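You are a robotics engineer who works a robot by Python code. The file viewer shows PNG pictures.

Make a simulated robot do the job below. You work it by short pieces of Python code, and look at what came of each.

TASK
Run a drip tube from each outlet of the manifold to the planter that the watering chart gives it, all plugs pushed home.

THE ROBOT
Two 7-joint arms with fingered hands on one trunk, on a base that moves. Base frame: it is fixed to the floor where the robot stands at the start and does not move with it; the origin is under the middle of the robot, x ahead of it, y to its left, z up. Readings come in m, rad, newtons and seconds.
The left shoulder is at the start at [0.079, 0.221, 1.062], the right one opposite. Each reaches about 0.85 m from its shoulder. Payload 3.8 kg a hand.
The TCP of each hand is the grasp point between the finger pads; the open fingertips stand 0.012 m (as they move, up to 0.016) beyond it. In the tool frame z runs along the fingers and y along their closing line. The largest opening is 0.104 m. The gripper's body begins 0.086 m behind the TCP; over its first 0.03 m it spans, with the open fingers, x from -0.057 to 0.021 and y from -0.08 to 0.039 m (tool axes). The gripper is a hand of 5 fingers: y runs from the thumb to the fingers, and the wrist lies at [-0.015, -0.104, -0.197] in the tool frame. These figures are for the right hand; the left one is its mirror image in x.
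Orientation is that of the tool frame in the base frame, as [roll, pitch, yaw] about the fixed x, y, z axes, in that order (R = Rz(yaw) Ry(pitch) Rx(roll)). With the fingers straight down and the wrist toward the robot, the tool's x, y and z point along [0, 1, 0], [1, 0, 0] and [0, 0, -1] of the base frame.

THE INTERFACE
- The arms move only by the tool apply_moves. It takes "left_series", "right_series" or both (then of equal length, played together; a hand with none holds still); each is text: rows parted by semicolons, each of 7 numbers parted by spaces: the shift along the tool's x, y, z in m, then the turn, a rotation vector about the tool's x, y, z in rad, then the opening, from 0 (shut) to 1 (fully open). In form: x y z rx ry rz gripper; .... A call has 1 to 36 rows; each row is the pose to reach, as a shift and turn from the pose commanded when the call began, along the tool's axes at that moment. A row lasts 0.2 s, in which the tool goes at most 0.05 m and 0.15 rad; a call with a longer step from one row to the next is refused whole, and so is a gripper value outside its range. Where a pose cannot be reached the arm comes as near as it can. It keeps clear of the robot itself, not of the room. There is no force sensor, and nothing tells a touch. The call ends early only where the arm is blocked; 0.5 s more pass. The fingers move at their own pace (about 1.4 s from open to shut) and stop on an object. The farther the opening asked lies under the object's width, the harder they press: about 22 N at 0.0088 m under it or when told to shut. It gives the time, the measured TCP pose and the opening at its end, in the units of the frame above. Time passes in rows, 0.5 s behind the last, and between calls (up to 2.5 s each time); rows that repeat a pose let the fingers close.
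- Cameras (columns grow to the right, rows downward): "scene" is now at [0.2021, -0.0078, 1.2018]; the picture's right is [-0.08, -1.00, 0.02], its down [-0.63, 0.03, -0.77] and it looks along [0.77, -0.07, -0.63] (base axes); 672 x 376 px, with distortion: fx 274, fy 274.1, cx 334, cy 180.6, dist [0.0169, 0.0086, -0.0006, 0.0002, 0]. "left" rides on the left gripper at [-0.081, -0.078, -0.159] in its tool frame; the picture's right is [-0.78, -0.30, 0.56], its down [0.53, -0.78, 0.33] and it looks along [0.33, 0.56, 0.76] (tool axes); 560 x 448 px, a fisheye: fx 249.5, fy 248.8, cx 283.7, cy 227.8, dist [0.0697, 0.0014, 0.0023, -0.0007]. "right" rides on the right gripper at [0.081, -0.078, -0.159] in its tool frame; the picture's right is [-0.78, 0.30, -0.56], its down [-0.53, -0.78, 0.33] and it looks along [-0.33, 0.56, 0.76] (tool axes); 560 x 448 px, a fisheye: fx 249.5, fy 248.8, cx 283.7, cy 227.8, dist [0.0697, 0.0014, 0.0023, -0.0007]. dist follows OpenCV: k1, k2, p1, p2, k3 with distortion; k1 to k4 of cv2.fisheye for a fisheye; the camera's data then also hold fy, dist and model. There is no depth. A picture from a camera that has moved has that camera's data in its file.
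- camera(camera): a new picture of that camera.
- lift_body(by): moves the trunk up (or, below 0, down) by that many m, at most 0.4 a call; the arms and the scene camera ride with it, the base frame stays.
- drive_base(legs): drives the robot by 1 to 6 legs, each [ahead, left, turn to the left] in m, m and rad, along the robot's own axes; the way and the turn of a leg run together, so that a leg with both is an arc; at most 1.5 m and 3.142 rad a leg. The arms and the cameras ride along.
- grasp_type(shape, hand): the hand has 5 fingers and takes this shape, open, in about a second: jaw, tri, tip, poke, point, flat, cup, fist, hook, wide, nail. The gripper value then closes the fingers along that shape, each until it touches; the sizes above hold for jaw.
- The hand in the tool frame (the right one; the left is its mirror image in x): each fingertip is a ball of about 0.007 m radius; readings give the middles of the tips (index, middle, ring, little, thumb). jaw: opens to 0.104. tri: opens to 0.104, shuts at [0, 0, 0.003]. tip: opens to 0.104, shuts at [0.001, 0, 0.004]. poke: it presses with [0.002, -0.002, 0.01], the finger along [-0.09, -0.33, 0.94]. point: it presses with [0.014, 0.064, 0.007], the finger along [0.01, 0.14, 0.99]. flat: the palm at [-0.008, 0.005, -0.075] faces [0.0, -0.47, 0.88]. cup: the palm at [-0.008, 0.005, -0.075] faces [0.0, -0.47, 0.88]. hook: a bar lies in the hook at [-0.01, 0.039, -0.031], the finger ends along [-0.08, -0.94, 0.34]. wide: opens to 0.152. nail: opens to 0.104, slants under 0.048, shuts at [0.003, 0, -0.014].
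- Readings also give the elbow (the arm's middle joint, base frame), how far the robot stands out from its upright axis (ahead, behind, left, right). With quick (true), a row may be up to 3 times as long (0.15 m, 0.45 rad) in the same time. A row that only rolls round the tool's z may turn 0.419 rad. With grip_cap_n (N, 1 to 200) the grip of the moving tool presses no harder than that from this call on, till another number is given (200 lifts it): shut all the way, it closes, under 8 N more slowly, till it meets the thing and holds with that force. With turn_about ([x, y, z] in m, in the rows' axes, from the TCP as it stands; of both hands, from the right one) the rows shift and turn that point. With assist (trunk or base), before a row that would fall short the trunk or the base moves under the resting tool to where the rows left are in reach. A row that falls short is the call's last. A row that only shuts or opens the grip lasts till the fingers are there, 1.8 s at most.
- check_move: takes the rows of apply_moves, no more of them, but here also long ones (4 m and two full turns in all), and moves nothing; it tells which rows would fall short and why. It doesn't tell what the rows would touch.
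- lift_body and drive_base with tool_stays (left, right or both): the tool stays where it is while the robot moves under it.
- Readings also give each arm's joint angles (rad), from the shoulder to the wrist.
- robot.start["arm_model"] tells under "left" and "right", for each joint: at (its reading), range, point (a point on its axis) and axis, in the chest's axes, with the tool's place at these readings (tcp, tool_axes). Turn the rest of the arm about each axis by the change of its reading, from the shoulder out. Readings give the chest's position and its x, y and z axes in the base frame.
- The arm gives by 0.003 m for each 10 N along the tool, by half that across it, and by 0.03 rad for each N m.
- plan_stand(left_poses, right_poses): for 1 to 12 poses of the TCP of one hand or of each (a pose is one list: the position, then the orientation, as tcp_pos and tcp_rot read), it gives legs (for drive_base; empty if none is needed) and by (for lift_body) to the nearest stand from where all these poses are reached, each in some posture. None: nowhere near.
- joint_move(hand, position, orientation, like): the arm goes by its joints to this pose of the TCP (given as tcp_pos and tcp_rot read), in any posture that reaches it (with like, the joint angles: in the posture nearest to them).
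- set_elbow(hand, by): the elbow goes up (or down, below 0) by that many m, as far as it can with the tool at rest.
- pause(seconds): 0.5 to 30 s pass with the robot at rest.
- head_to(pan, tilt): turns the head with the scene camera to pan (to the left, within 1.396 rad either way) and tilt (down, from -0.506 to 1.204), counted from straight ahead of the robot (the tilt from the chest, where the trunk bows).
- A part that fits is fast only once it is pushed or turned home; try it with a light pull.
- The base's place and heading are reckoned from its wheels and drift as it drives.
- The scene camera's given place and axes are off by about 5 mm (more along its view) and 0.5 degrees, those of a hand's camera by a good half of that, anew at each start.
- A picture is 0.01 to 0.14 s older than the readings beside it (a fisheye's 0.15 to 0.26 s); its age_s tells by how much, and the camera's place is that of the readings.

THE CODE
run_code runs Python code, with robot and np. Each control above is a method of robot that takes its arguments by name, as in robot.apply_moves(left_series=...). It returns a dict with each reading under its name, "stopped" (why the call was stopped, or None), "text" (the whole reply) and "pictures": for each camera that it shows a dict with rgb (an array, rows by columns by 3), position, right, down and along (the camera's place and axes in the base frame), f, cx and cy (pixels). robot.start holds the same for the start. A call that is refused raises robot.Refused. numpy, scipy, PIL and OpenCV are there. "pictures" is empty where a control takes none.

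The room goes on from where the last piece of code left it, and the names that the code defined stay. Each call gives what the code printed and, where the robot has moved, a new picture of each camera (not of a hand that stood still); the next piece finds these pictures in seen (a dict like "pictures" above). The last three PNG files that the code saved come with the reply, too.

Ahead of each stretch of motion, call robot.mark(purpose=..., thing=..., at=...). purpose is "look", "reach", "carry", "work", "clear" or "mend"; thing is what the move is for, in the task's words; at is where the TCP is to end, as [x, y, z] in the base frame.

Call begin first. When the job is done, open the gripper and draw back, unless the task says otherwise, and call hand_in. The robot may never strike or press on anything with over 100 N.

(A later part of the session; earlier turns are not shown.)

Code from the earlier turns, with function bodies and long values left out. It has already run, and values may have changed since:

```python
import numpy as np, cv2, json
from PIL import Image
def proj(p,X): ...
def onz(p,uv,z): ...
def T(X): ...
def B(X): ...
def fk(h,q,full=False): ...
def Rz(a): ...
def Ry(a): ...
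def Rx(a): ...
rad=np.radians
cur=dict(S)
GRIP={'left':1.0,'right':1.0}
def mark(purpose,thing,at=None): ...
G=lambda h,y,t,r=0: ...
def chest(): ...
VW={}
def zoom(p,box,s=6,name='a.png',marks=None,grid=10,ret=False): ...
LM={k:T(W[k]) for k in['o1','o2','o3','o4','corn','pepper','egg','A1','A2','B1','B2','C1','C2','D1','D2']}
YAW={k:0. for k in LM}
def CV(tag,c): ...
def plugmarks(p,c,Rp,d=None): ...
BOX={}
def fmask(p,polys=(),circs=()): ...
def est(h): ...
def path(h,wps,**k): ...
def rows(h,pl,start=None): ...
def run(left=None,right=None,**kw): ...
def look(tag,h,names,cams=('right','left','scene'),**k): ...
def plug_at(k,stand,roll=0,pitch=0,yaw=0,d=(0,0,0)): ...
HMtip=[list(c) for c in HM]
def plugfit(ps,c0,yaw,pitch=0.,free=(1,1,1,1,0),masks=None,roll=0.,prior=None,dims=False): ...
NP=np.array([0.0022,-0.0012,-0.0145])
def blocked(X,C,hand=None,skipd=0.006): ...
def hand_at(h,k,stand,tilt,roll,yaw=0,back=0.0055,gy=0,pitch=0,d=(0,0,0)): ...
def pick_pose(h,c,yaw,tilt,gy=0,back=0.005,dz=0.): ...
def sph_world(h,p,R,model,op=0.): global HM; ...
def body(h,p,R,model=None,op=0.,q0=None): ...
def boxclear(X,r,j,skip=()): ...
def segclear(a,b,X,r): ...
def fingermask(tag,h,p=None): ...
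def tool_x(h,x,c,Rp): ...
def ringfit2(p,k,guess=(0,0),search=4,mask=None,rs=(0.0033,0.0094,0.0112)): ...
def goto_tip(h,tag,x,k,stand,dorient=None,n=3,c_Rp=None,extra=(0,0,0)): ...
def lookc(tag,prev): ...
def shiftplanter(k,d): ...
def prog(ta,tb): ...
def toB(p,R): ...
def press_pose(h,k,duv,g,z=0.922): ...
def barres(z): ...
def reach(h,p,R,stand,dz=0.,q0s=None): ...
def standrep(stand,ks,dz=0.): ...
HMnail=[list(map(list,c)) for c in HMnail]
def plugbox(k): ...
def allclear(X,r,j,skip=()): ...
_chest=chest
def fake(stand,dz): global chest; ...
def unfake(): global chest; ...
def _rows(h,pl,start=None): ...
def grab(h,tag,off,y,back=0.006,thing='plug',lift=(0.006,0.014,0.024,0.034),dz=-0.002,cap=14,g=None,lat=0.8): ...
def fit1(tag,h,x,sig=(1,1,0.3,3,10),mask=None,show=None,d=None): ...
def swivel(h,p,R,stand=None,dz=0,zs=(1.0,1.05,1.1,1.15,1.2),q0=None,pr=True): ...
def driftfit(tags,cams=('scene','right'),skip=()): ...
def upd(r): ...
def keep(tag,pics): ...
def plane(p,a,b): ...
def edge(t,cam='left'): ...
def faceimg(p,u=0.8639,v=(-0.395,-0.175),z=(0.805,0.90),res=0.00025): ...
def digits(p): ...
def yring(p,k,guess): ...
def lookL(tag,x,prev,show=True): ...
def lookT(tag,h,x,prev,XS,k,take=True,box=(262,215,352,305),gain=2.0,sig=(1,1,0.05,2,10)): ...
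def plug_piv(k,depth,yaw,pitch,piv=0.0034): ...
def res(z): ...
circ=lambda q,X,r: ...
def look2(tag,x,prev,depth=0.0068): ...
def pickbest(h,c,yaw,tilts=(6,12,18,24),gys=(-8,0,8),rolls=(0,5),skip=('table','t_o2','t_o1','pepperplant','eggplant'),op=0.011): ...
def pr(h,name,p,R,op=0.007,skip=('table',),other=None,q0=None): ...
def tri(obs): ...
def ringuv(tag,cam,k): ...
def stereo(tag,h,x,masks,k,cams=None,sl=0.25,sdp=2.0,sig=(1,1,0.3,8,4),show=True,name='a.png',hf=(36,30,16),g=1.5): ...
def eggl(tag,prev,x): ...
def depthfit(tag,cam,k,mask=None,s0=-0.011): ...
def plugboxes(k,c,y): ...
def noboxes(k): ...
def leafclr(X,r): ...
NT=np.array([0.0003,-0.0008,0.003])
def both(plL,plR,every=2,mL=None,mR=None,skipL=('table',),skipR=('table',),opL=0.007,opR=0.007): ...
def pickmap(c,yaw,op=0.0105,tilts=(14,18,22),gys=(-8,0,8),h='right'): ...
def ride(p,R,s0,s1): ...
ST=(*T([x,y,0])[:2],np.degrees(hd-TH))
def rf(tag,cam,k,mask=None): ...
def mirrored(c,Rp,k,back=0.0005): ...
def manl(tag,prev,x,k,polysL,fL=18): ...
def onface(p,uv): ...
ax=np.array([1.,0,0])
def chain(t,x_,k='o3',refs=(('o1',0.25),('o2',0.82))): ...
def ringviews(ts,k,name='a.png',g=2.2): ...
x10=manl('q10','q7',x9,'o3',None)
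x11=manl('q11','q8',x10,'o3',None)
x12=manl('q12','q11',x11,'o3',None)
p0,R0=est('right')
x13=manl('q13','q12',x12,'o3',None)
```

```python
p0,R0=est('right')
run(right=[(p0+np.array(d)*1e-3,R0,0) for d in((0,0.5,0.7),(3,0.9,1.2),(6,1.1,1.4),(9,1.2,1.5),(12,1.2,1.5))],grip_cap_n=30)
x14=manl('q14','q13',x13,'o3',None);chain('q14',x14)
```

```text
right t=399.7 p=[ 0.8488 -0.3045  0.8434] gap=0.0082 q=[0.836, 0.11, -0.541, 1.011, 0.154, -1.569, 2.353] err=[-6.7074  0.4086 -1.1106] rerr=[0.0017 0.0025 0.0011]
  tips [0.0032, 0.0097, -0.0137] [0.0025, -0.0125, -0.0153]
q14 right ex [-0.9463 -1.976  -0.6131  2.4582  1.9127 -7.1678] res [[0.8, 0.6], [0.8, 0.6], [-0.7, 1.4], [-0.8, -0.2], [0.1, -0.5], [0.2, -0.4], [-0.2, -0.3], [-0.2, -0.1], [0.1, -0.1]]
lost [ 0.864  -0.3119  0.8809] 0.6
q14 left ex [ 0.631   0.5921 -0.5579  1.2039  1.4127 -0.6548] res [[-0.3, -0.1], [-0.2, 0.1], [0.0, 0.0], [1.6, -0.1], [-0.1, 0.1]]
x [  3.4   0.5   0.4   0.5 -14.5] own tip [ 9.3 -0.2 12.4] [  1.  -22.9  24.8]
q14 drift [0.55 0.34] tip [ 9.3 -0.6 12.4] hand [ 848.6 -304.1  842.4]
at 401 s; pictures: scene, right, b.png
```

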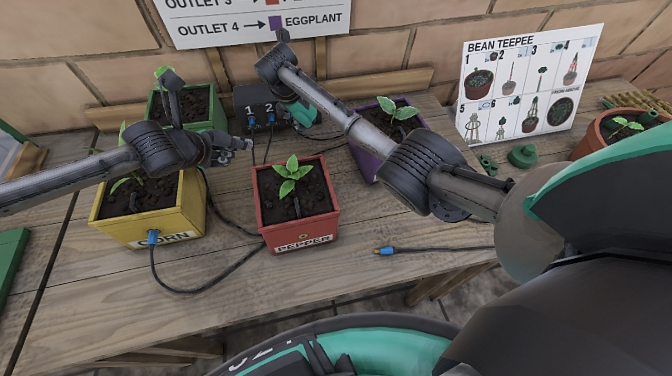

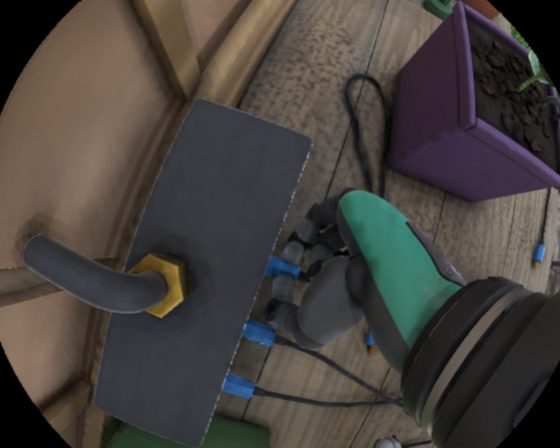

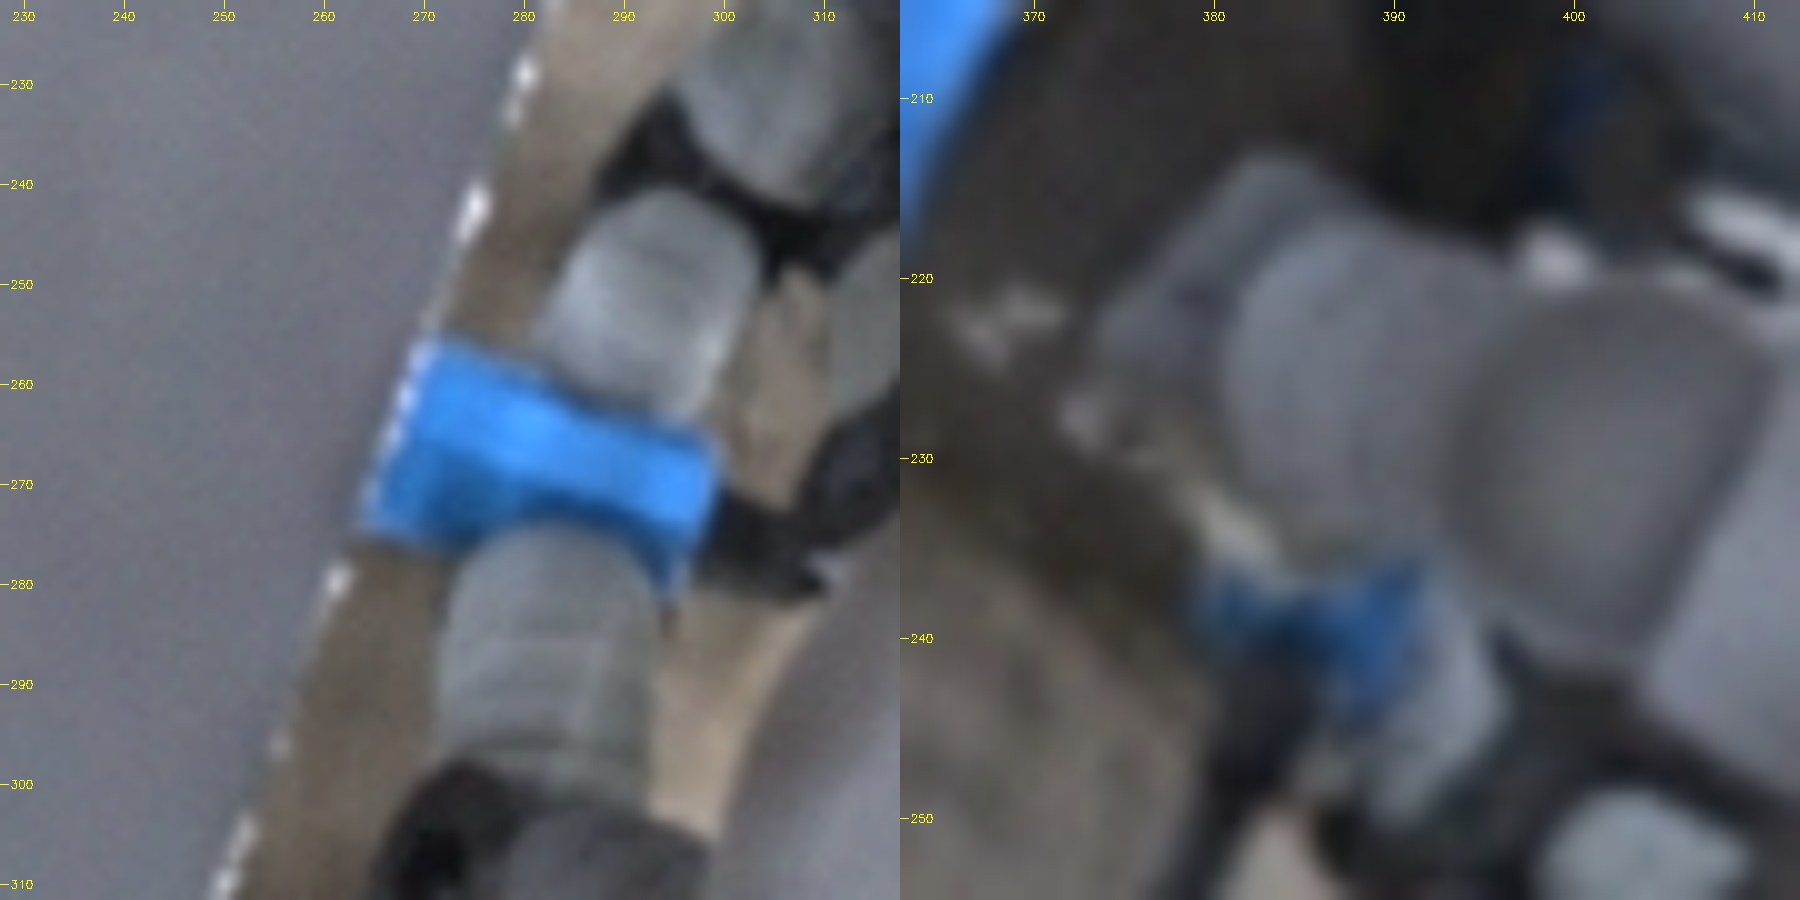

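```python
def depths(t,ks,held=None):
    p=CV(t,'right');e=proj(p,B(np.array([[0.8615,v,0.897] for v in np.linspace(-0.17,-0.4,12)]+[[0.93,-0.4,0.897],[0.93,-0.17,0.897]])));mk=fmask(p,polys=[e]);s=t
    for kk in ks:
        c,Rp=plug_at(kk,-0.0115);m=mk&fingermask(t,'right') if kk==held else mk
        f=plugfit([p],c,0.,free=(1,1,0,1,0),masks=[m]);s+=' %s %s %.1f'%(kk,np.round((f[0]-c)*1000+[11.5,0,0],1)[:2],np.degrees(f[1]))
    print(s)
depths('q13',['o1','o2','o3'],'o3');depths('q14',['o1','o2','o3'],'o3')
```

```text
q13 o1 [12.1  0.4] -1.2 o2 [11.7  0.9] -2.5 o3 [ 6.1 -1.2] 3.6
q14 o1 [12.1  0.7] -2.0 o2 [11.8  0.9] -4.3 o3 [12.  -0.2] -2.4
at 401 s; pictures: none, as the robot has not moved
```

```python
p0,R0=est('right')
mark('work','drip tube plug in outlet 3, light pull',p0-ax*0.012)
run(right=[(p0-ax*d,R0,0) for d in(0.004,0.008,0.012)],grip_cap_n=4)
x15=manl('q15','q13',x13,'o3',None);depths('q15',['o1','o2','o3'],'o3')
Image.fromarray(cv2.resize(np.clip(VW['q15']['left']['rgb']*1.4,0,255).astype(np.uint8),None,fx=2.5,fy=2.5,interpolation=cv2.INTER_CUBIC)).save('a.png')
```

```text
right t=402.3 p=[ 0.847  -0.3027  0.8439] gap=0.0072 q=[0.815, 0.138, -0.565, 1.07, 0.178, -1.587, 2.374] err=[ 3.5007  2.1861 -0.6106] rerr=[ 0.0027 -0.0018  0.0046]
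  tips [0.0027, 0.0093, -0.0137] [0.0039, -0.0144, -0.014]
q15 right ex [-0.8768 -1.0981 -0.1926  0.6014 -1.0916 -5.1432] res [[1.1, 1.0], [0.3, 0.0], [0.1, -0.3], [-1.0, -0.2], [-0.1, -0.1], [0.1, 0.3], [-0.2, -0.1], [-0.2, -0.0], [0.1, -0.2]]
lost [ 0.864  -0.3119  0.8809] 0.78
q15 left ex [0.8044 1.6329 0.0224 1.111  0.5281 1.047 ] res [[-0.2, -0.2], [-0.0, -0.0], [0.1, 0.1], [0.2, 0.3], [-0.1, -0.1]]
x [  6.4   0.4   0.3 -24.1  -6.7] own tip [10.6  1.7  0.8] [ 5.3  2.  28.6]
q15 o1 [12.1  0.3] -0.8 o2 [11.5  0.8] -4.3 o3 [11.9 -0.2] 1.8
at 403 s; pictures: scene, right, b.png, a.png
```

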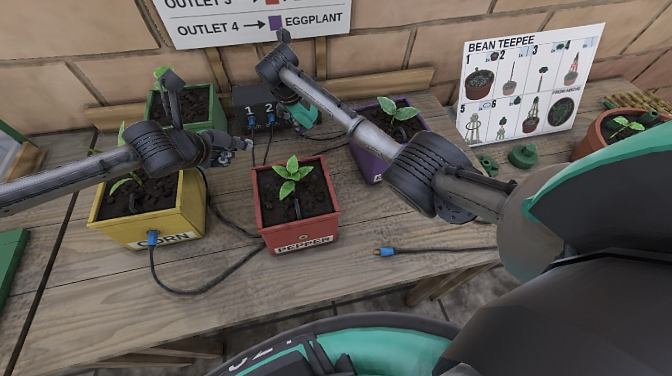

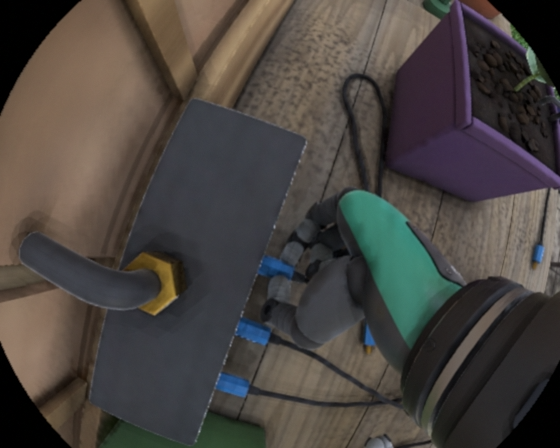

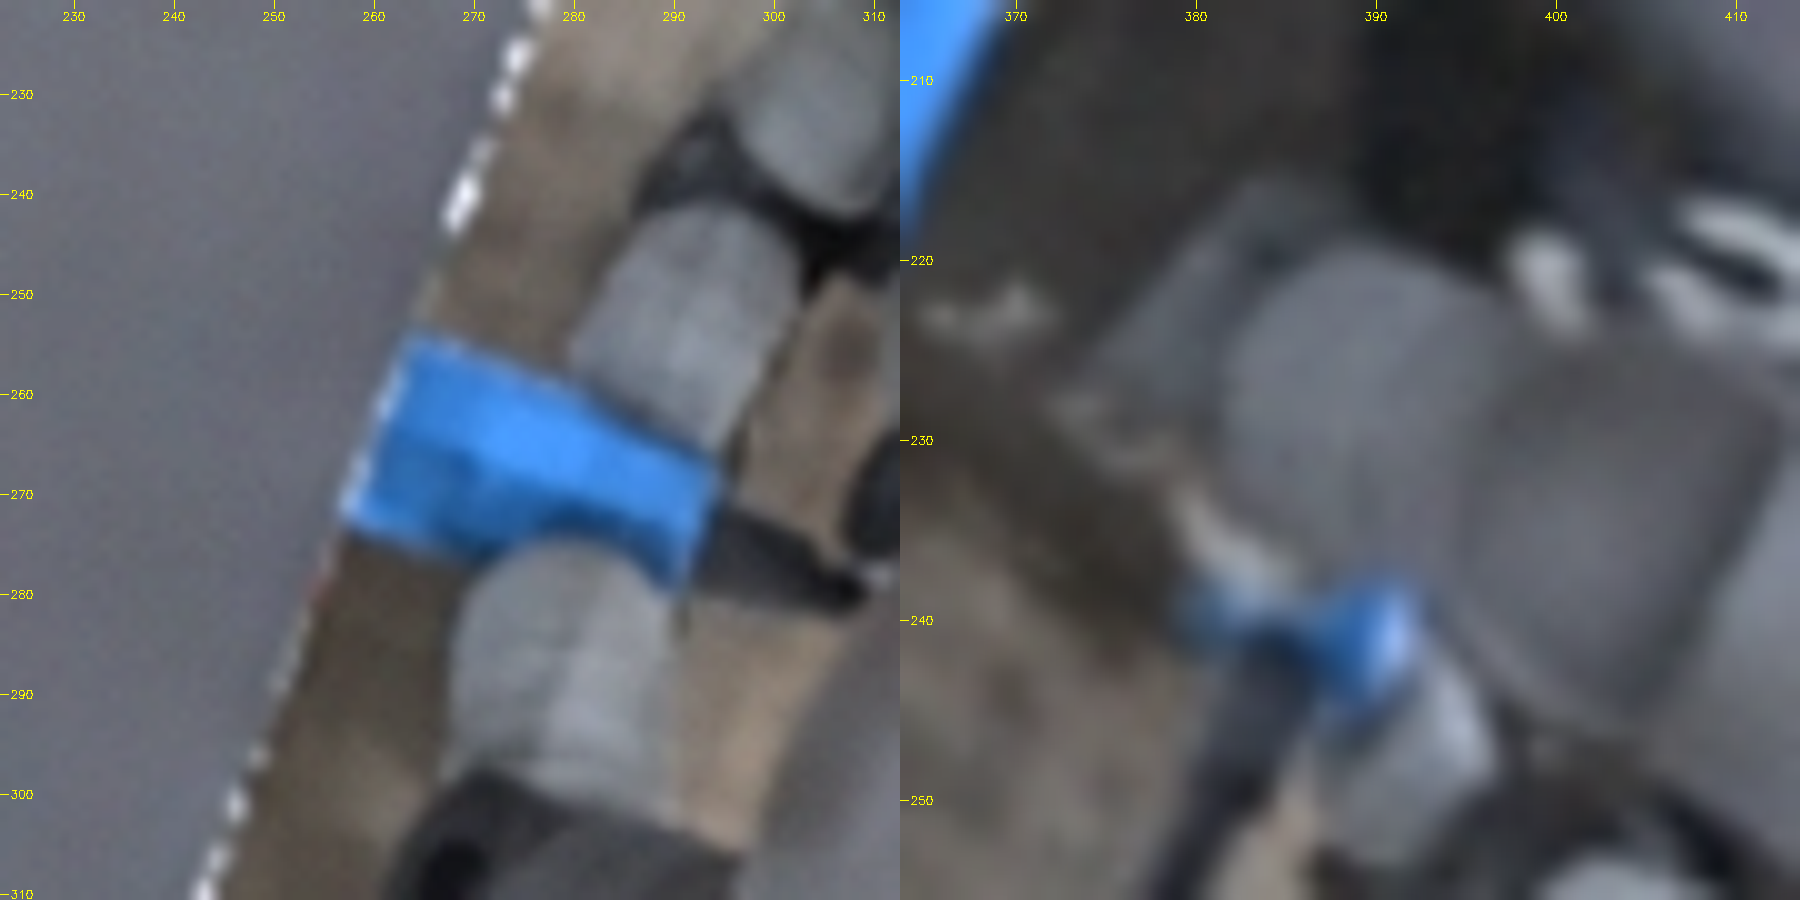

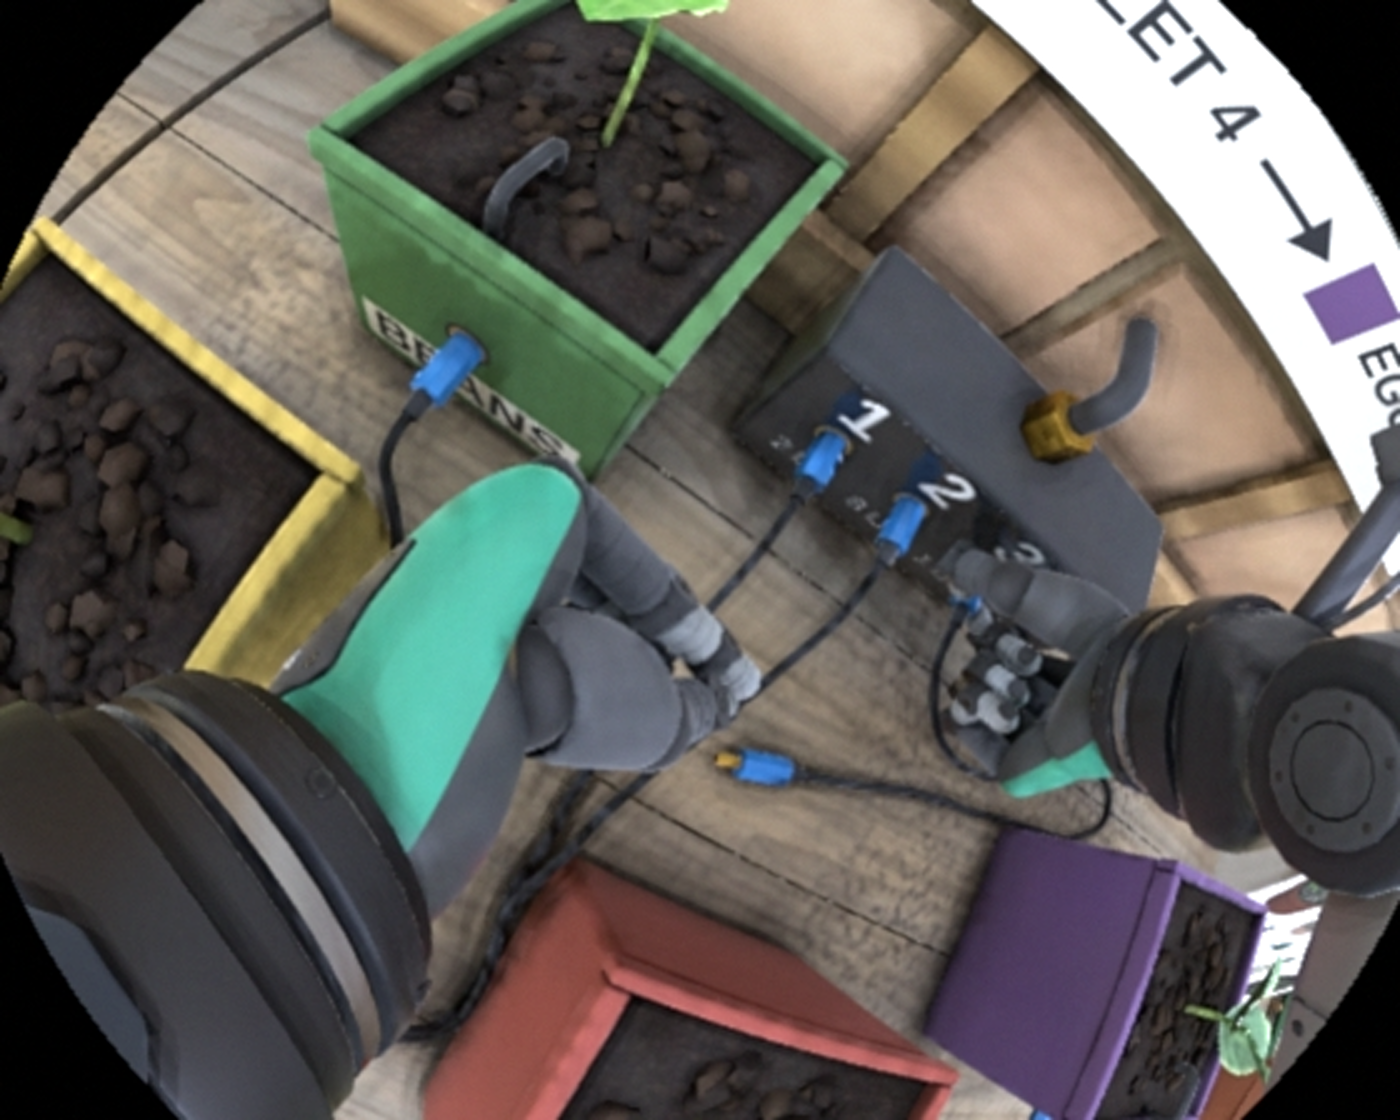

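```python
pL=CV('q15','left');pR=CV('q15','right')
c0=T(onz(pL,(306,307),0.8086));f=plugfit([pL],c0,rad(105),free=(1,1,0,1,0));f=plugfit([pL],f[0],f[1],free=(1,1,0,1,0));d2=f[:2];print(np.round(f[0],4),np.degrees(f[1]));LM['D2']=f[0]
# outlet-2 tube from two views
def tube3(pa,uva,pb,curve):
    out=[]
    cv=np.vstack([np.linspace(a,b,30) for a,b in zip(np.array(curve[:-1],float),np.array(curve[1:],float))])
    for uv in uva:
        zs=np.arange(0.803,0.87,0.001);X=np.array([onz(pa,uv,z) for z in zs]);u=proj(pb,X);d=np.linalg.norm(u[:,None]-cv[None],axis=2).min(1);i=d.argmin();out.append(T(X[i]));print(np.round(out[-1],3),round(d[i],1))
    return np.array(out)
t2=tube3(pR,[(290,345),(315,355),(345,380),(368,396),(395,405)],pL,[(354,221),(340,241),(320,262),(303,277),(262,308),(240,328),(222,348),(204,365)])
zoom(dict(pR,rgb=np.clip(pR['rgb']*1.4,0,255).astype(np.uint8)),(230,280,430,440),6)
noboxes('D2');BOX['p_o3']=plugbox('o3')
pickmap(d2[0],np.degrees(d2[1]))
```

```text
[ 0.7297 -0.2758  0.8086] 107.94729846037714
[ 0.819 -0.256  0.854] 0.1
[ 0.796 -0.253  0.851] 0.3
[ 0.766 -0.24   0.859] 0.3
[ 0.738 -0.229  0.859] 0.1
[ 0.691 -0.215  0.843] 0.5
[ 0.7297 -0.2758  0.8086] 107.94729846037714  | t14 gy0 r4 (0.0007, 't_o2', 'index') lf 0.019 | t18 gy0 r4 (0.0029, 't_o2b', 'index') lf 0.025 | t22 gy0 r4 (0.004, 't_o2b', 'index') lf 0.029
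at 403 s; pictures: a.png
```

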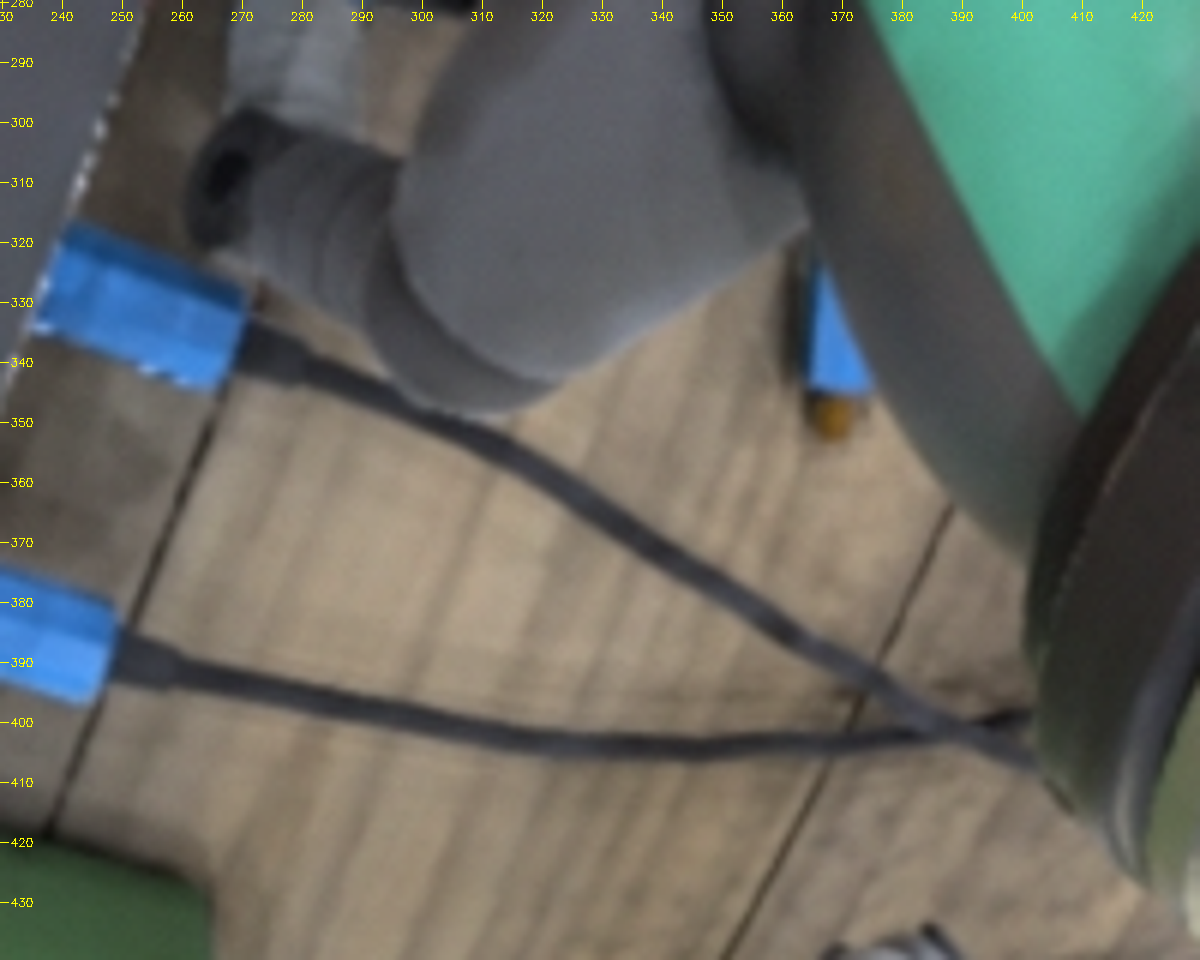

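```python
BOX.pop('t_o2b');BOX['t_o2']=(np.array([0.775,-0.244,0.848]),np.array([0.06,0.004,0.01]),rad(-20))
pk=pick_pose('right',d2[0],d2[1],22,gy=-6)
for t,ro in((22,25),(22,38),(18,30),(22,50)):
    p,R=hand_at('right','pepper',0.018,t,ro);print(t,ro)
    swivel('right',p,R,zs=(0.95,1.0,1.05),q0=[0.2,0.2,-0.5,2.3,0.2,-1.6,2.0])
    print(robot.check_move(right_series=rows('right',[(pk[0]+[0,0,0.05],pk[1],0),(np.array([0.62,-0.40,0.93]),G('right',120,22,5),0),(np.array([0.48,-0.40,0.90]),G('right',80,22,15),0),(p,R,0),(*hand_at('right','pepper',-0.018,t,ro),0)]))['text'][:330])
```

```text
22 25
0.95 [ 0.241 -0.544  0.953] [-0.15  0.27 -0.91  2.31 -0.42 -2.01  2.69] e 0.0000 [(0.1224, 'pepperplant', 'arm'), (0.1375, 'pepperrim', 'arm')]
1.0 [ 0.408 -0.586  1.   ] [ 0.49  0.55 -1.38  2.31  0.23 -2.07  3.35] e 0.0000 [(0.1224, 'pepperplant', 'arm'), (0.1349, 'pepperrim', 'arm')]
1.05 [ 0.476 -0.577  1.05 ] [ 0.84  0.56 -1.67  2.31  0.51 -1.97  3.63] e 0.0000 [(0.1133, 'pepperplant', 'arm'), (0.1307, 'pepperrim', 'arm')]
right hand would fall short: row 3, 4, 5 (row 3: joint 4 at its end (1 is at the shoulder); short by 0.062 m and 0.314 rad; another posture of the arm reaches the last pose; with assist the robot looks for a place from which the rows are in reach)
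right fingertips at the last pose, as now bent (base frame): [[0.552, -0.19, 0.857
22 38
0.95 [ 0.214 -0.576  0.966] [-0.28  0.36 -0.78  2.42 -0.27 -1.77  2.73] e 0.0000 [(0.1218, 'pepperplant', 'arm'), (0.138, 'pepperrim', 'arm')]
1.0 [ 0.358 -0.63   1.   ] [ 0.25  0.68 -1.19  2.42  0.12 -1.81  3.25] e 0.0000 [(0.1219, 'pepperplant', 'arm'), (0.138, 'pepperrim', 'arm')]
1.05 [ 0.442 -0.629  1.05 ] [ 0.7   0.74 -1.57  2.42  0.35 -1.74  3.57] e 0.0000 [(0.1219, 'pepperplant', 'arm'), (0.138, 'pepperrim', 'arm')]
right hand would fall short: row 3, 4, 5 (row 3: joint 4 at its end (1 is at the shoulder); short by 0.062 m and 0.314 rad; another posture of the arm reaches the last pose; with assist the robot looks for a place from which the rows are in reach)
right fingertips at the last pose, as now bent (base frame): [[0.552, -0.189, 0.85
18 30
0.95 [ 0.231 -0.55   0.956] [-0.2   0.28 -0.82  2.36 -0.31 -1.95  2.64] e 0.0000 [(0.113, 'pepperplant', 'arm'), (0.134, 'pepperrim', 'arm')]
1.0 [ 0.391 -0.606  1.   ] [ 0.4   0.61 -1.27  2.36  0.26 -1.97  3.26] e 0.0000 [(0.113, 'pepperplant', 'arm'), (0.134, 'pepperrim', 'arm')]
1.05 [ 0.462 -0.603  1.05 ] [ 0.78  0.65 -1.58  2.36  0.51 -1.87  3.53] e 0.0000 [(0.1131, 'pepperplant', 'arm'), (0.134, 'pepperrim', 'arm')]
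right hand would fall short: row 3, 4, 5 (row 3: joint 4 at its end (1 is at the shoulder); short by 0.062 m and 0.314 rad; another posture of the arm reaches the last pose; with assist the robot looks for a place from which the rows are in reach)
right fingertips at the last pose, as now bent (base frame): [[0.552, -0.19, 0.856
22 50
0.95 [ 0.179 -0.598  0.985] [-0.45  0.4  -0.61  2.48 -0.12 -1.51  2.71] e 0.0000 [(0.1204, 'pepperplant', 'arm'), (0.1324, 'pepperrim', 'arm')]
1.0 [ 0.274 -0.654  1.   ] [-0.15  0.69 -0.85  2.48  0.04 -1.52  3.06] e 0.0000 [(0.1204, 'pepperplant', 'arm'), (0.1324, 'pepperrim', 'arm')]
1.05 [ 0.388 -0.675  1.05 ] [ 0.43  0.9  -1.36  2.48  0.22 -1.47  3.47] e 0.0000 [(0.1204, 'pepperplant', 'arm'), (0.1324, 'pepperrim', 'arm')]
right hand would fall short: row 3, 4 (row 3: joint 4 at its end (1 is at the shoulder); short by 0.062 m and 0.314 rad; another posture of the arm reaches the last pose; with assist the robot looks for a place from which the rows are in reach)
right fingertips at the last pose, as now bent (base frame): [[0.551, -0.187, 0.853],
at 409 s; pictures: scene
```

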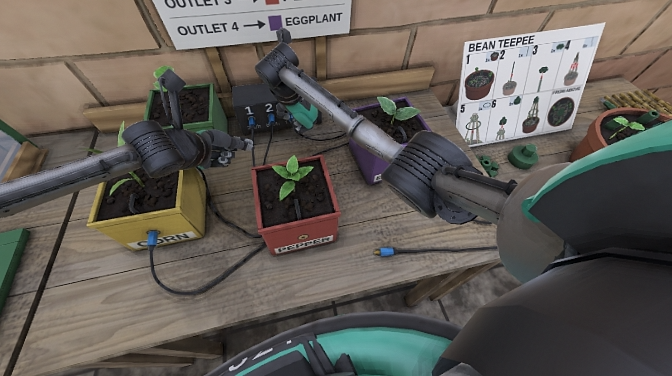

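```python
print([k for k in cur]);print({k:cur[k] for k in cur if 'trunk' in k or 'lift' in k or 'chest' in k or 'height' in k})
print(robot.start['text'][:2500])
pc,Rc=chest();print(pc,np.round(Rc,3));print([np.round(Rc@fk(h,np.array(cur[h+'_joint angles']),True)[2][1]+pc,3) for h in('left','right')])
```

```text
['stopped', 'text', 't', 'left_tcp_pos', 'left_tcp_rot', 'left_finger_gap', 'left_shape', 'left_fingertips', 'left_joint angles', 'left_elbow', 'right_tcp_pos', 'right_tcp_rot', 'right_finger_gap', 'right_shape', 'right_fingertips', 'right_joint angles', 'right_elbow', 'trunk travel left (down, up)', 'robot x, y, heading', 'stands out', 'chest position', 'chest axes', 'head pan, tilt', 'pictures', 'arm_model', "left joints allow a turn about the tool's z of", "right joints allow a turn about the tool's z of", 'taken', 'stopped in leg 1']
{'trunk travel left (down, up)': [-0.31, 0.146], 'chest position': [0.24195959558203442, -0.22934085113748465, 1.2403], 'chest axes': [[0.928229730031045, 0.3673442776013986, -0.0584], [-0.36794676562705386, 0.929828794813642, 0.0002], [0.05436680268557858, 0.021384591783510053, 0.9983]]}
t: 0.0
left_tcp_pos: [0.5354, -0.0445, 1.1416]
left_tcp_rot: [3.141, 0.0, 1.571]
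left_finger_gap: 0.1037
left_shape: jaw
left_fingertips: [[-0.0061, 0.0589, 0.0025], [0.0117, 0.0591, 0.0043], [0.028, 0.0595, 0.0001], [0.0433, 0.057, -0.0193], [-0.0001, -0.0585, 0.0015]]
left_joint angles: [2.0, 0.073, -0.93, 1.4, 0.953, -2.011, 1.03]
left_elbow: [0.3653, 0.2152, 1.1318]
right_tcp_pos: [0.4166, -0.445, 1.1651]
right_tcp_rot: [3.141, -0.001, 1.571]
right_finger_gap: 0.1035
right_shape: jaw
right_fingertips: [[0.0063, 0.058, 0.0023], [-0.0113, 0.0584, 0.0044], [-0.0284, 0.0586, -0.0001], [-0.0435, 0.0572, -0.0192], [-0.0004, -0.0588, 0.0014]]
right_joint angles: [1.613, 1.346, -0.312, 1.73, 1.459, -2.011, 0.248]
right_elbow: [0.1559, -0.5043, 1.0742]
trunk travel left (down, up): [-0.15, 0.306]
robot x, y, heading: [-0.0031, 0.0019, -0.001]
stands out: [0.612, 0.316, 0.292, 0.569]
chest position: [0.041, -0.0001, 1.0714]
chest axes: [[0.97, 0.0, -0.243], [0.0, 1.0, 0.0001], [0.243, -0.0001, 0.97]]
head pan, tilt: [-0.08, 0.442]
[ 0.193  -0.2719  1.2403] [[ 0.982 -0.181  0.057]
 [ 0.181  0.983  0.01 ]
 [-0.058  0.     0.998]]
[array([ 0.192, -0.047,  1.238]), array([ 0.272, -0.482,  1.238])]
at 409 s; pictures: none, as the robot has not moved
```

```python
pc0,Rc0=_chest()
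def fake2(dz,dx):
    global chest
    Rb=Rz(rad(ST[2]));chest=lambda:(pc0+Rb@[dx,0,dz],Rb@Ry(rad(0.5)))
xN=np.array([6.2,-1.3,1.0,-21.,-3.5])
def pp(c,yaw,roll,pitch=0,x=None): return tool_x('right',xN if x is None else x,np.array(c),Rz(rad(yaw))@Ry(rad(pitch))@Rx(rad(roll)))
def lanepath(start,x=None,ro=32,st=0.016):
    W=[pp((0.725,-0.33,0.865),104,2,x=x),pp((0.69,-0.392,0.875),102,2,x=x),pp((0.60,-0.398,0.872),92,4,x=x),pp((0.495,-0.392,0.866),62,14,x=x),pp((0.462,-0.33,0.862),26,26,x=x),tool_x('right',xN if x is None else x,*plug_at('pepper',st,roll=ro))]
    return path('right',[(*w,0) for w in W],start=start,vmax=0.025,wmax=0.11,smooth=0.015)
fake2(0.10,-0.015)
pl=lanepath((pk[0]+[0,0,0.026],pk[1]));q=np.array([0.3,0.5,-0.5,1.6,0.7,-0.8,0.3]);print(len(pl))
for i,(p,R,g) in enumerate(pl):
    X,r,j,q,e=body('right',p,R,None,0.001,q)
    if i%2==0 or i==len(pl)-1: print(i,np.round(p,3),np.round(q,2),'e%.3f'%e,boxclear(X,r,j,skip=('table','eggplant','pepperplant')),leafclr(X,r))
S=LM['pepper']-Rz(YAW['pepper'])[:,0]*0.008;pc,Rc=chest();shL=Rc@fk('left',np.array(cur['left_joint angles']),True)[2][1]+pc
out=[]
for ro in(30,38):
  RB=[body('right',*hand_at('right','pepper',s,22,ro),None,0.001,q) for s in(0.016,-0.014)]
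  for duv in((0.025,0.052),(0.05,0.052),(0.075,0.052)):
    for yw in range(-150,-59,10):
        for t in(10,22,34,46):
            for r_ in(-10,0,10,20,30):
                R=G('left',yw,t,r_);P=LM['pepper']+Rz(YAW['pepper'])@[duv[0],duv[1],0];P[2]=0.927;p=P-R@NT
                X,r,j=sph_world('left',p,R,HMtip,-0.005);m=~np.isin(j,(0,1));bc=boxclear(X[m],r[m],j[m],skip=('pepperplant',));lf=leafclr(X,r)
                if bc[0]<0.008 or lf<0.003: continue
                gap=min((np.linalg.norm(X[:,None]-o[0][None],axis=2)-r[:,None]-o[1]).min() for o in RB)
                if gap<0.028: continue
                C=p+R@[-0.081,-0.078,-0.159];d=(S-C);dist=np.linalg.norm(d);d/=dist
                ang=np.degrees(np.arccos(d@(R@[0.33,0.56,0.76])));vis=min(segclear(S,C,RB[0][0],RB[0][1]),blocked(S,C)[0]+0.003,segclear(S,C,X[j!=9],r[j!=9]))
                sw=np.linalg.norm(p+R@[0.015,-0.104,-0.197]-shL);stv=np.degrees(np.arctan2(-d[1],-d[2]))
                if vis>0.005 and ang<50 and sw>0.29: out.append((round(dist/np.sin(rad(stv+8)),3),ro,duv,(yw,t,r_),float(round(gap,3)),float(round(vis,3)),int(ang),np.round(C,2).tolist(),'face',int(np.degrees(np.arcsin(d[0]))),'st',int(stv),lf,float(round(sw,2))))
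unfake()
for o in sorted([o for o in out if o[9]>=9])[:16]: print(o)
```

```text
27
0 [ 0.731 -0.283  0.823] [ 0.28  0.34 -0.52  1.33  0.54 -0.69  0.43] e0.000 (0.007, 'pepperrim', 'wrist') 0.022
2 [ 0.729 -0.32   0.844] [ 0.24  0.44 -0.47  1.44  0.59 -0.77  0.44] e0.000 (0.0335, 'pepperrim', 'wrist') 0.039
4 [ 0.712 -0.362  0.856] [ 0.14  0.55 -0.41  1.58  0.64 -0.79  0.46] e0.000 (0.0027, 'eggrim', 'palm') 0.047
6 [ 0.683 -0.396  0.861] [-0.01  0.64 -0.34  1.71  0.64 -0.78  0.52] e0.000 (-0.0186, 'eggrim', 'little') 0.034
8 [ 0.636 -0.4    0.86 ] [-0.2   0.63 -0.26  1.89  0.47 -0.81  0.7 ] e0.000 (-0.0193, 'egg', 'little') 0.06
10 [ 0.589 -0.401  0.858] [-0.39  0.56 -0.2   2.03  0.28 -0.85  0.86] e0.000 (0.0049, 'eggrim', 'ring') 0.082
12 [ 0.547 -0.399  0.855] [-0.53  0.42 -0.16  2.14  0.08 -0.95  1.03] e0.000 (0.0358, 'pepper', 'thumb') 0.086
14 [ 0.505 -0.396  0.853] [-0.66  0.27 -0.16  2.22 -0.11 -1.02  1.18] e0.000 (0.0404, 'pepper', 'thumb') 0.095
16 [ 0.484 -0.38   0.851] [-0.71  0.12 -0.19  2.24 -0.26 -1.08  1.32] e0.000 (0.0398, 'pepper', 'index') 0.092
18 [ 0.473 -0.359  0.85 ] [-0.73 -0.04 -0.23  2.23 -0.4  -1.13  1.47] e0.000 (0.034, 'pepper', 'index') 0.085
20 [ 0.461 -0.338  0.849] [-0.76 -0.18 -0.27  2.2  -0.52 -1.17  1.62] e0.000 (0.0374, 'pepper', 'index') 0.081
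22 [ 0.46  -0.315  0.849] [-0.76 -0.31 -0.3   2.16 -0.63 -1.18  1.79] e0.000 (0.0411, 'pepper', 'index') 0.075
24 [ 0.465 -0.293  0.849] [-0.74 -0.4  -0.34  2.1  -0.72 -1.21  2.  ] e0.000 (0.0435, 'pepper', 'index') 0.07
26 [ 0.467 -0.281  0.849] [-0.71 -0.4  -0.37  2.07 -0.74 -1.25  2.15] e0.000 (0.042, 'pepper', 'thumb') 0.068
(np.float64(0.312), 30, (0.075, 0.052), (-110, 46, 30), 0.085, 0.014, 37, [0.46, -0.12, 1.04], 'face', 9, 'st', 42, 0.025, 0.48)
(np.float64(0.312), 38, (0.075, 0.052), (-110, 46, 30), 0.084, 0.014, 37, [0.46, -0.12, 1.04], 'face', 9, 'st', 42, 0.025, 0.48)
(np.float64(0.315), 30, (0.075, 0.052), (-150, 10, 30), 0.078, 0.014, 31, [0.46, -0.12, 1.04], 'face', 9, 'st', 42, 0.005, 0.47)
(np.float64(0.315), 38, (0.075, 0.052), (-150, 10, 30), 0.087, 0.014, 31, [0.46, -0.12, 1.04], 'face', 9, 'st', 42, 0.005, 0.47)
(np.float64(0.316), 30, (0.05, 0.052), (-120, 46, 30), 0.066, 0.014, 29, [0.46, -0.1, 1.04], 'face', 10, 'st', 46, 0.025, 0.48)
(np.float64(0.316), 38, (0.05, 0.052), (-120, 46, 30), 0.065, 0.014, 29, [0.46, -0.1, 1.04], 'face', 10, 'st', 46, 0.025, 0.48)
(np.float64(0.318), 30, (0.075, 0.052), (-100, 46, 30), 0.074, 0.014, 39, [0.45, -0.15, 1.04], 'face', 14, 'st', 38, 0.028, 0.45)
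(np.float64(0.318), 38, (0.075, 0.052), (-100, 46, 30), 0.08, 0.014, 39, [0.45, -0.15, 1.04], 'face', 14, 'st', 38, 0.028, 0.45)
(np.float64(0.319), 30, (0.05, 0.052), (-110, 46, 30), 0.065, 0.015, 31, [0.44, -0.12, 1.04], 'face', 15, 'st', 42, 0.026, 0.46)
(np.float64(0.319), 38, (0.05, 0.052), (-110, 46, 30), 0.064, 0.015, 31, [0.44, -0.12, 1.04], 'face', 15, 'st', 42, 0.026, 0.46)
(np.float64(0.322), 30, (0.025, 0.052), (-120, 46, 30), 0.047, 0.015, 25, [0.43, -0.1, 1.04], 'face', 15, 'st', 45, 0.021, 0.47)
(np.float64(0.322), 30, (0.05, 0.052), (-150, 10, 30), 0.065, 0.015, 26, [0.44, -0.12, 1.04], 'face', 15, 'st', 42, 0.009, 0.45)
(np.float64(0.322), 30, (0.075, 0.052), (-140, 10, 30), 0.074, 0.014, 34, [0.45, -0.15, 1.04], 'face', 14, 'st', 37, 0.005, 0.44)
(np.float64(0.322), 38, (0.025, 0.052), (-120, 46, 30), 0.047, 0.015, 25, [0.43, -0.1, 1.04], 'face', 15, 'st', 45, 0.021, 0.47)
(np.float64(0.322), 38, (0.05, 0.052), (-150, 10, 30), 0.067, 0.015, 26, [0.44, -0.12, 1.04], 'face', 15, 'st', 42, 0.009, 0.45)
(np.float64(0.322), 38, (0.075, 0.052), (-140, 10, 30), 0.087, 0.014, 34, [0.45, -0.15, 1.04], 'face', 14, 'st', 37, 0.005, 0.44)
at 409 s; pictures: none, as the robot has not moved
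```

```python
def clr(c,yaw,roll,pitch=0):
    p,R=pp(c,yaw,roll,pitch);X,r,j=sph_world('right',p,R,HMnail,0.001);a=Rz(rad(yaw))@Ry(rad(pitch))[:,0]
    X=np.r_[X,[np.array(c)+a*s for s in(0.022,0.008,-0.01)]];r=np.r_[r,0.003,0.007,0.007];j=np.r_[j,0,0,0]
    b=boxclear(X,r,j,skip=('table','eggplant','pepperplant'));return min(b[0],leafclr(X,r)),b
for z in(0.87,0.89,0.91,0.93):
    for yaw in(105,120,135):
        s=''
        for u in(0.72,0.69,0.66,0.63,0.60,0.57):
            best=max((clr((u,v,z),yaw,ro,pt)[0]-pt*2e-4,v,ro,pt) for v in np.arange(-0.41,-0.33,0.005) for ro in(0,) for pt in(0,10));s+=' %.3f@%.3f/%d'%(best[0]+best[3]*2e-4,best[1],best[3])
        print(z,yaw,s)
```

```text
0.87 105  0.029@-0.345/10 0.018@-0.360/10 0.004@-0.360/0 0.004@-0.380/10 0.007@-0.380/10 0.017@-0.395/10
0.87 120  0.036@-0.340/10 0.021@-0.355/10 0.008@-0.380/10 0.009@-0.380/10 0.008@-0.385/10 0.013@-0.390/10
0.87 135  0.043@-0.335/10 0.023@-0.340/0 0.013@-0.380/10 0.008@-0.390/10 0.008@-0.390/10 0.013@-0.395/10
0.89 105  0.029@-0.335/0 0.020@-0.365/10 0.007@-0.380/10 0.007@-0.380/10 0.008@-0.385/10 0.023@-0.405/10
0.89 120  0.039@-0.350/10 0.028@-0.365/10 0.011@-0.385/10 0.013@-0.385/10 0.011@-0.390/10 0.015@-0.395/10
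0.89 135  0.048@-0.345/10 0.024@-0.345/0 0.017@-0.385/10 0.012@-0.385/0 0.010@-0.395/10 0.014@-0.400/10
0.91 105  0.031@-0.345/0 0.021@-0.365/10 0.009@-0.385/10 0.010@-0.385/10 0.011@-0.390/10 0.029@-0.410/10
0.91 120  0.038@-0.345/0 0.024@-0.360/0 0.012@-0.385/10 0.013@-0.390/10 0.015@-0.390/10 0.021@-0.400/10
0.91 135  0.048@-0.350/10 0.021@-0.375/0 0.017@-0.390/10 0.015@-0.395/10 0.013@-0.400/10 0.017@-0.405/10
0.93 105  0.036@-0.360/10 0.027@-0.375/10 0.019@-0.395/10 0.019@-0.395/10 0.021@-0.400/10 0.033@-0.410/0
0.93 120  0.043@-0.355/10 0.025@-0.360/0 0.021@-0.395/10 0.021@-0.395/10 0.021@-0.400/10 0.030@-0.405/10
0.93 135  0.049@-0.350/0 0.029@-0.390/10 0.025@-0.395/10 0.025@-0.400/10 0.024@-0.405/10 0.028@-0.405/10
at 409 s; pictures: none, as the robot has not moved
```

```python
BOX['t_o3']=(np.array([0.80,-0.325,0.848]),np.array([0.035,0.005,0.008]),rad(35))
for t in(20,24):
  for gy in(0,5,10):
    for ro in(0,4):
        R=G('right',np.degrees(d2[1])+gy,t,ro);p=d2[0]-Rz(d2[1])[:,0]*0.006+[0,0,0.001]-R@NP;X,r,j=sph_world('right',p,R,HMnail,0.0095);print(t,gy,ro,allclear(X,r,j,skip=('table','pepperplant','eggplant'))[:4],leafclr(X,r))
```

```text
20 0 0 [(-0.013, 't_o3', 'little'), (0.0008, 'pepperrim', 'wrist'), (0.0063, 'pepper', 'wrist'), (0.0121, 't_o2', 'index')] 0.015
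20 0 4 [(-0.0139, 't_o3', 'little'), (0.0092, 'pepperrim', 'wrist'), (0.0125, 't_o2', 'index'), (0.0145, 'pepper', 'wrist')] 0.028
20 5 0 [(-0.0127, 't_o3', 'little'), (0.0089, 'pepperrim', 'wrist'), (0.0091, 't_o2', 'index'), (0.0143, 'pepper', 'wrist')] 0.016
20 5 4 [(-0.0134, 't_o3', 'little'), (0.0092, 't_o2', 'index'), (0.0166, 'pepperrim', 'wrist'), (0.0218, 'pepper', 'wrist')] 0.027
20 10 0 [(-0.0119, 't_o3', 'little'), (0.0063, 't_o2', 'index'), (0.0171, 'pepperrim', 'wrist'), (0.0225, 'pepper', 'wrist')] 0.018
20 10 4 [(-0.0122, 't_o3', 'little'), (0.0061, 't_o2', 'index'), (0.0241, 'pepperrim', 'wrist'), (0.0294, 'pepper', 'wrist')] 0.028
24 0 0 [(-0.0154, 't_o3', 'little'), (0.0058, 'pepperrim', 'wrist'), (0.0113, 'pepper', 'wrist'), (0.0133, 't_o2', 'index')] 0.019
24 0 4 [(-0.0167, 't_o3', 'little'), (0.0126, 'pepperrim', 'wrist'), (0.014, 't_o2', 'index'), (0.0181, 'pepper', 'wrist')] 0.031
24 5 0 [(-0.0156, 't_o3', 'little'), (0.0101, 't_o2', 'index'), (0.0146, 'pepperrim', 'wrist'), (0.0201, 'pepper', 'wrist')] 0.022
24 5 4 [(-0.0162, 't_o3', 'little'), (0.0107, 't_o2', 'index'), (0.0209, 'pepperrim', 'wrist'), (0.0263, 'pepper', 'wrist')] 0.032
24 10 0 [(-0.0148, 't_o3', 'little'), (0.0073, 't_o2', 'index'), (0.0234, 'pepperrim', 'wrist'), (0.0273, 'eggrim', 'wrist')] 0.026
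24 10 4 [(-0.0153, 't_o3', 'palm'), (0.0075, 't_o2', 'index'), (0.0291, 'pepperrim', 'wrist'), (0.0345, 'pepper', 'wrist')] 0.035
at 409 s; pictures: none, as the robot has not moved
```

```python
BOX.pop('t_o3');c1,y1=d2
def pickR(c,y,dz,t=23,gy=3,ro=2,back=0.006):
    R=G('right',np.degrees(y)+gy,t,ro);return np.array(c)-Rz(y)[:,0]*back+[0,0,dz]-R@NP,R
hv=pickR(c1,y1,0.028);pr0,Rr0=est('right')
GRIP['right']=0.2
plR=path('right',[(pr0-Rr0[:,2]*0.035,Rr0,0.2),(np.array([0.795,-0.325,0.895]),G('right',38,22,22),0.22),(np.array([0.748,-0.305,0.885]),G('right',88,23,10),0.22),(hv[0]+[0,-0.003,0.022],hv[1],0.22),(hv[0],hv[1],0.22)],vmax=0.025,wmax=0.13,smooth=0.02)
GRIP['right']=0
both([(*est('left'),0)]*len(plR),plR,every=2,mL=HMtip,opL=0,opR=0.0095)
```

```text
0 L [ 0.735 -0.205  0.9  ] e0.000 (0.0227, 'cornrim', 'palm') 0.103 | R [ 0.841 -0.308  0.85 ] e0.000 [ 0.8  0.2 -0.6  1.1  0.2 -1.6  2.4] (0.0088, 'p_o3', 'thumb') 0.075 gap 0.097
2 L [ 0.735 -0.205  0.9  ] e0.000 (0.0227, 'cornrim', 'palm') 0.103 | R [ 0.828 -0.32   0.876] e0.000 [ 0.7  0.2 -0.6  1.3  0.2 -1.7  2.3] (0.0289, 'p_o3', 'index') 0.09 gap 0.104
4 L [ 0.735 -0.205  0.9  ] e0.000 (0.0227, 'cornrim', 'palm') 0.103 | R [ 0.814 -0.322  0.884] e0.000 [ 0.7  0.3 -0.6  1.4  0.3 -1.7  2.1] (0.0309, 'man', 'index') 0.1 gap 0.092
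6 L [ 0.735 -0.205  0.9  ] e0.000 (0.0227, 'cornrim', 'palm') 0.103 | R [ 0.801 -0.324  0.892] e0.000 [ 0.7  0.4 -0.6  1.6  0.3 -1.6  1.9] (0.0319, 'man', 'index') 0.092 gap 0.085
8 L [ 0.735 -0.205  0.9  ] e0.000 (0.0227, 'cornrim', 'palm') 0.103 | R [ 0.787 -0.322  0.893] e0.000 [ 0.6  0.5 -0.6  1.6  0.4 -1.5  1.7] (0.0351, 'man', 'index') 0.087 gap 0.079
10 L [ 0.735 -0.205  0.9  ] e0.000 (0.0227, 'cornrim', 'palm') 0.103 | R [ 0.774 -0.316  0.891] e0.000 [ 0.6  0.6 -0.6  1.7  0.5 -1.4  1.5] (0.0393, 'eggrim', 'little') 0.087 gap 0.076
12 L [ 0.735 -0.205  0.9  ] e0.000 (0.0227, 'cornrim', 'palm') 0.103 | R [ 0.76  -0.31   0.888] e0.000 [ 0.6  0.6 -0.7  1.7  0.6 -1.3  1.3] (0.0413, 'p_o3', 'index') 0.09 gap 0.077
14 L [ 0.735 -0.205  0.9  ] e0.000 (0.0227, 'cornrim', 'palm') 0.103 | R [ 0.747 -0.303  0.882] e0.000 [ 0.6  0.7 -0.7  1.8  0.7 -1.1  1. ] (0.0468, 'p_o3', 'index') 0.094 gap 0.078
16 L [ 0.735 -0.205  0.9  ] e0.000 (0.0227, 'cornrim', 'palm') 0.103 | R [ 0.737 -0.289  0.858] e0.000 [ 0.6  0.7 -0.7  1.7  0.8 -1.   0.8] (0.0284, 't_o2', 'index') 0.063 gap 0.073
18 L [ 0.735 -0.205  0.9  ] e0.000 (0.0227, 'cornrim', 'palm') 0.103 | R [ 0.731 -0.279  0.828] e0.000 [ 0.5  0.7 -0.8  1.6  0.8 -0.8  0.6] (0.0102, 't_o2', 'index') 0.033 gap 0.061
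19 L [ 0.735 -0.205  0.9  ] e0.000 (0.0227, 'cornrim', 'palm') 0.103 | R [ 0.731 -0.278  0.822] e0.000 [ 0.5  0.7 -0.8  1.6  0.8 -0.8  0.6] (0.0089, 't_o2', 'index') 0.03 gap 0.061
at 409 s; pictures: none, as the robot has not moved
```

```python
mark('reach','drip tube plug for the pepper planter',hv[0])
run(right=[(pr0,Rr0,0.2)]+plR,grip_cap_n=14)
tt=look('s1','right',['o4'],cams=('right','left'));print(np.round(tt[[0,4]],4))
p=CV('s1','right');uv=proj(p,B(tt[[0,4]]));mk=fmask(p,circs=[(*uv[0],12),(*(uv[1]+[0,1]),12),(305,300,14)])
f=plugfit([p],c1,y1,free=(1,1,0,1,0),masks=[mk]);print(np.round(f[0],4),np.degrees(f[1]),f[-1])
zoom(dict(p,rgb=np.clip(p['rgb']*1.3,0,255).astype(np.uint8)),(210,210,330,350),6,marks=plugmarks(p,f[0],Rz(f[1]))+list(uv))
```

```text
right t=415.3 p=[ 0.7311 -0.2783  0.8241] gap=0.0216 q=[0.545, 0.658, -0.78, 1.611, 0.855, -0.841, 0.55] err=[ 0.1551 -0.4555  1.7402] rerr=[-0.0023  0.0028  0.0055]
  tips [0.0025, 0.0182, -0.0134] [0.0035, -0.0189, -0.0149]
s1 right  o4(-0.8,-0.3|0.99)
 ex [ 0.1033 -0.5126  0.2282 -0.5169 -0.4005 -0.6459] res [0.]
s1 left  o4(0.6,1.4|0.97)
 ex [ 0.5525  0.924  -0.1978  1.4668 -0.505   1.768 ] res [0.1]
true-aim [-0.8498 -0.0935  1.6356] [-0.0029  0.0049  0.0056]
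[[ 0.7486 -0.2738  0.8366]
 [ 0.714  -0.2869  0.8398]]
[ 0.7282 -0.276   0.8086] 109.60732257883535 0.6398214884266628
at 416 s; pictures: scene, right, a.png
```

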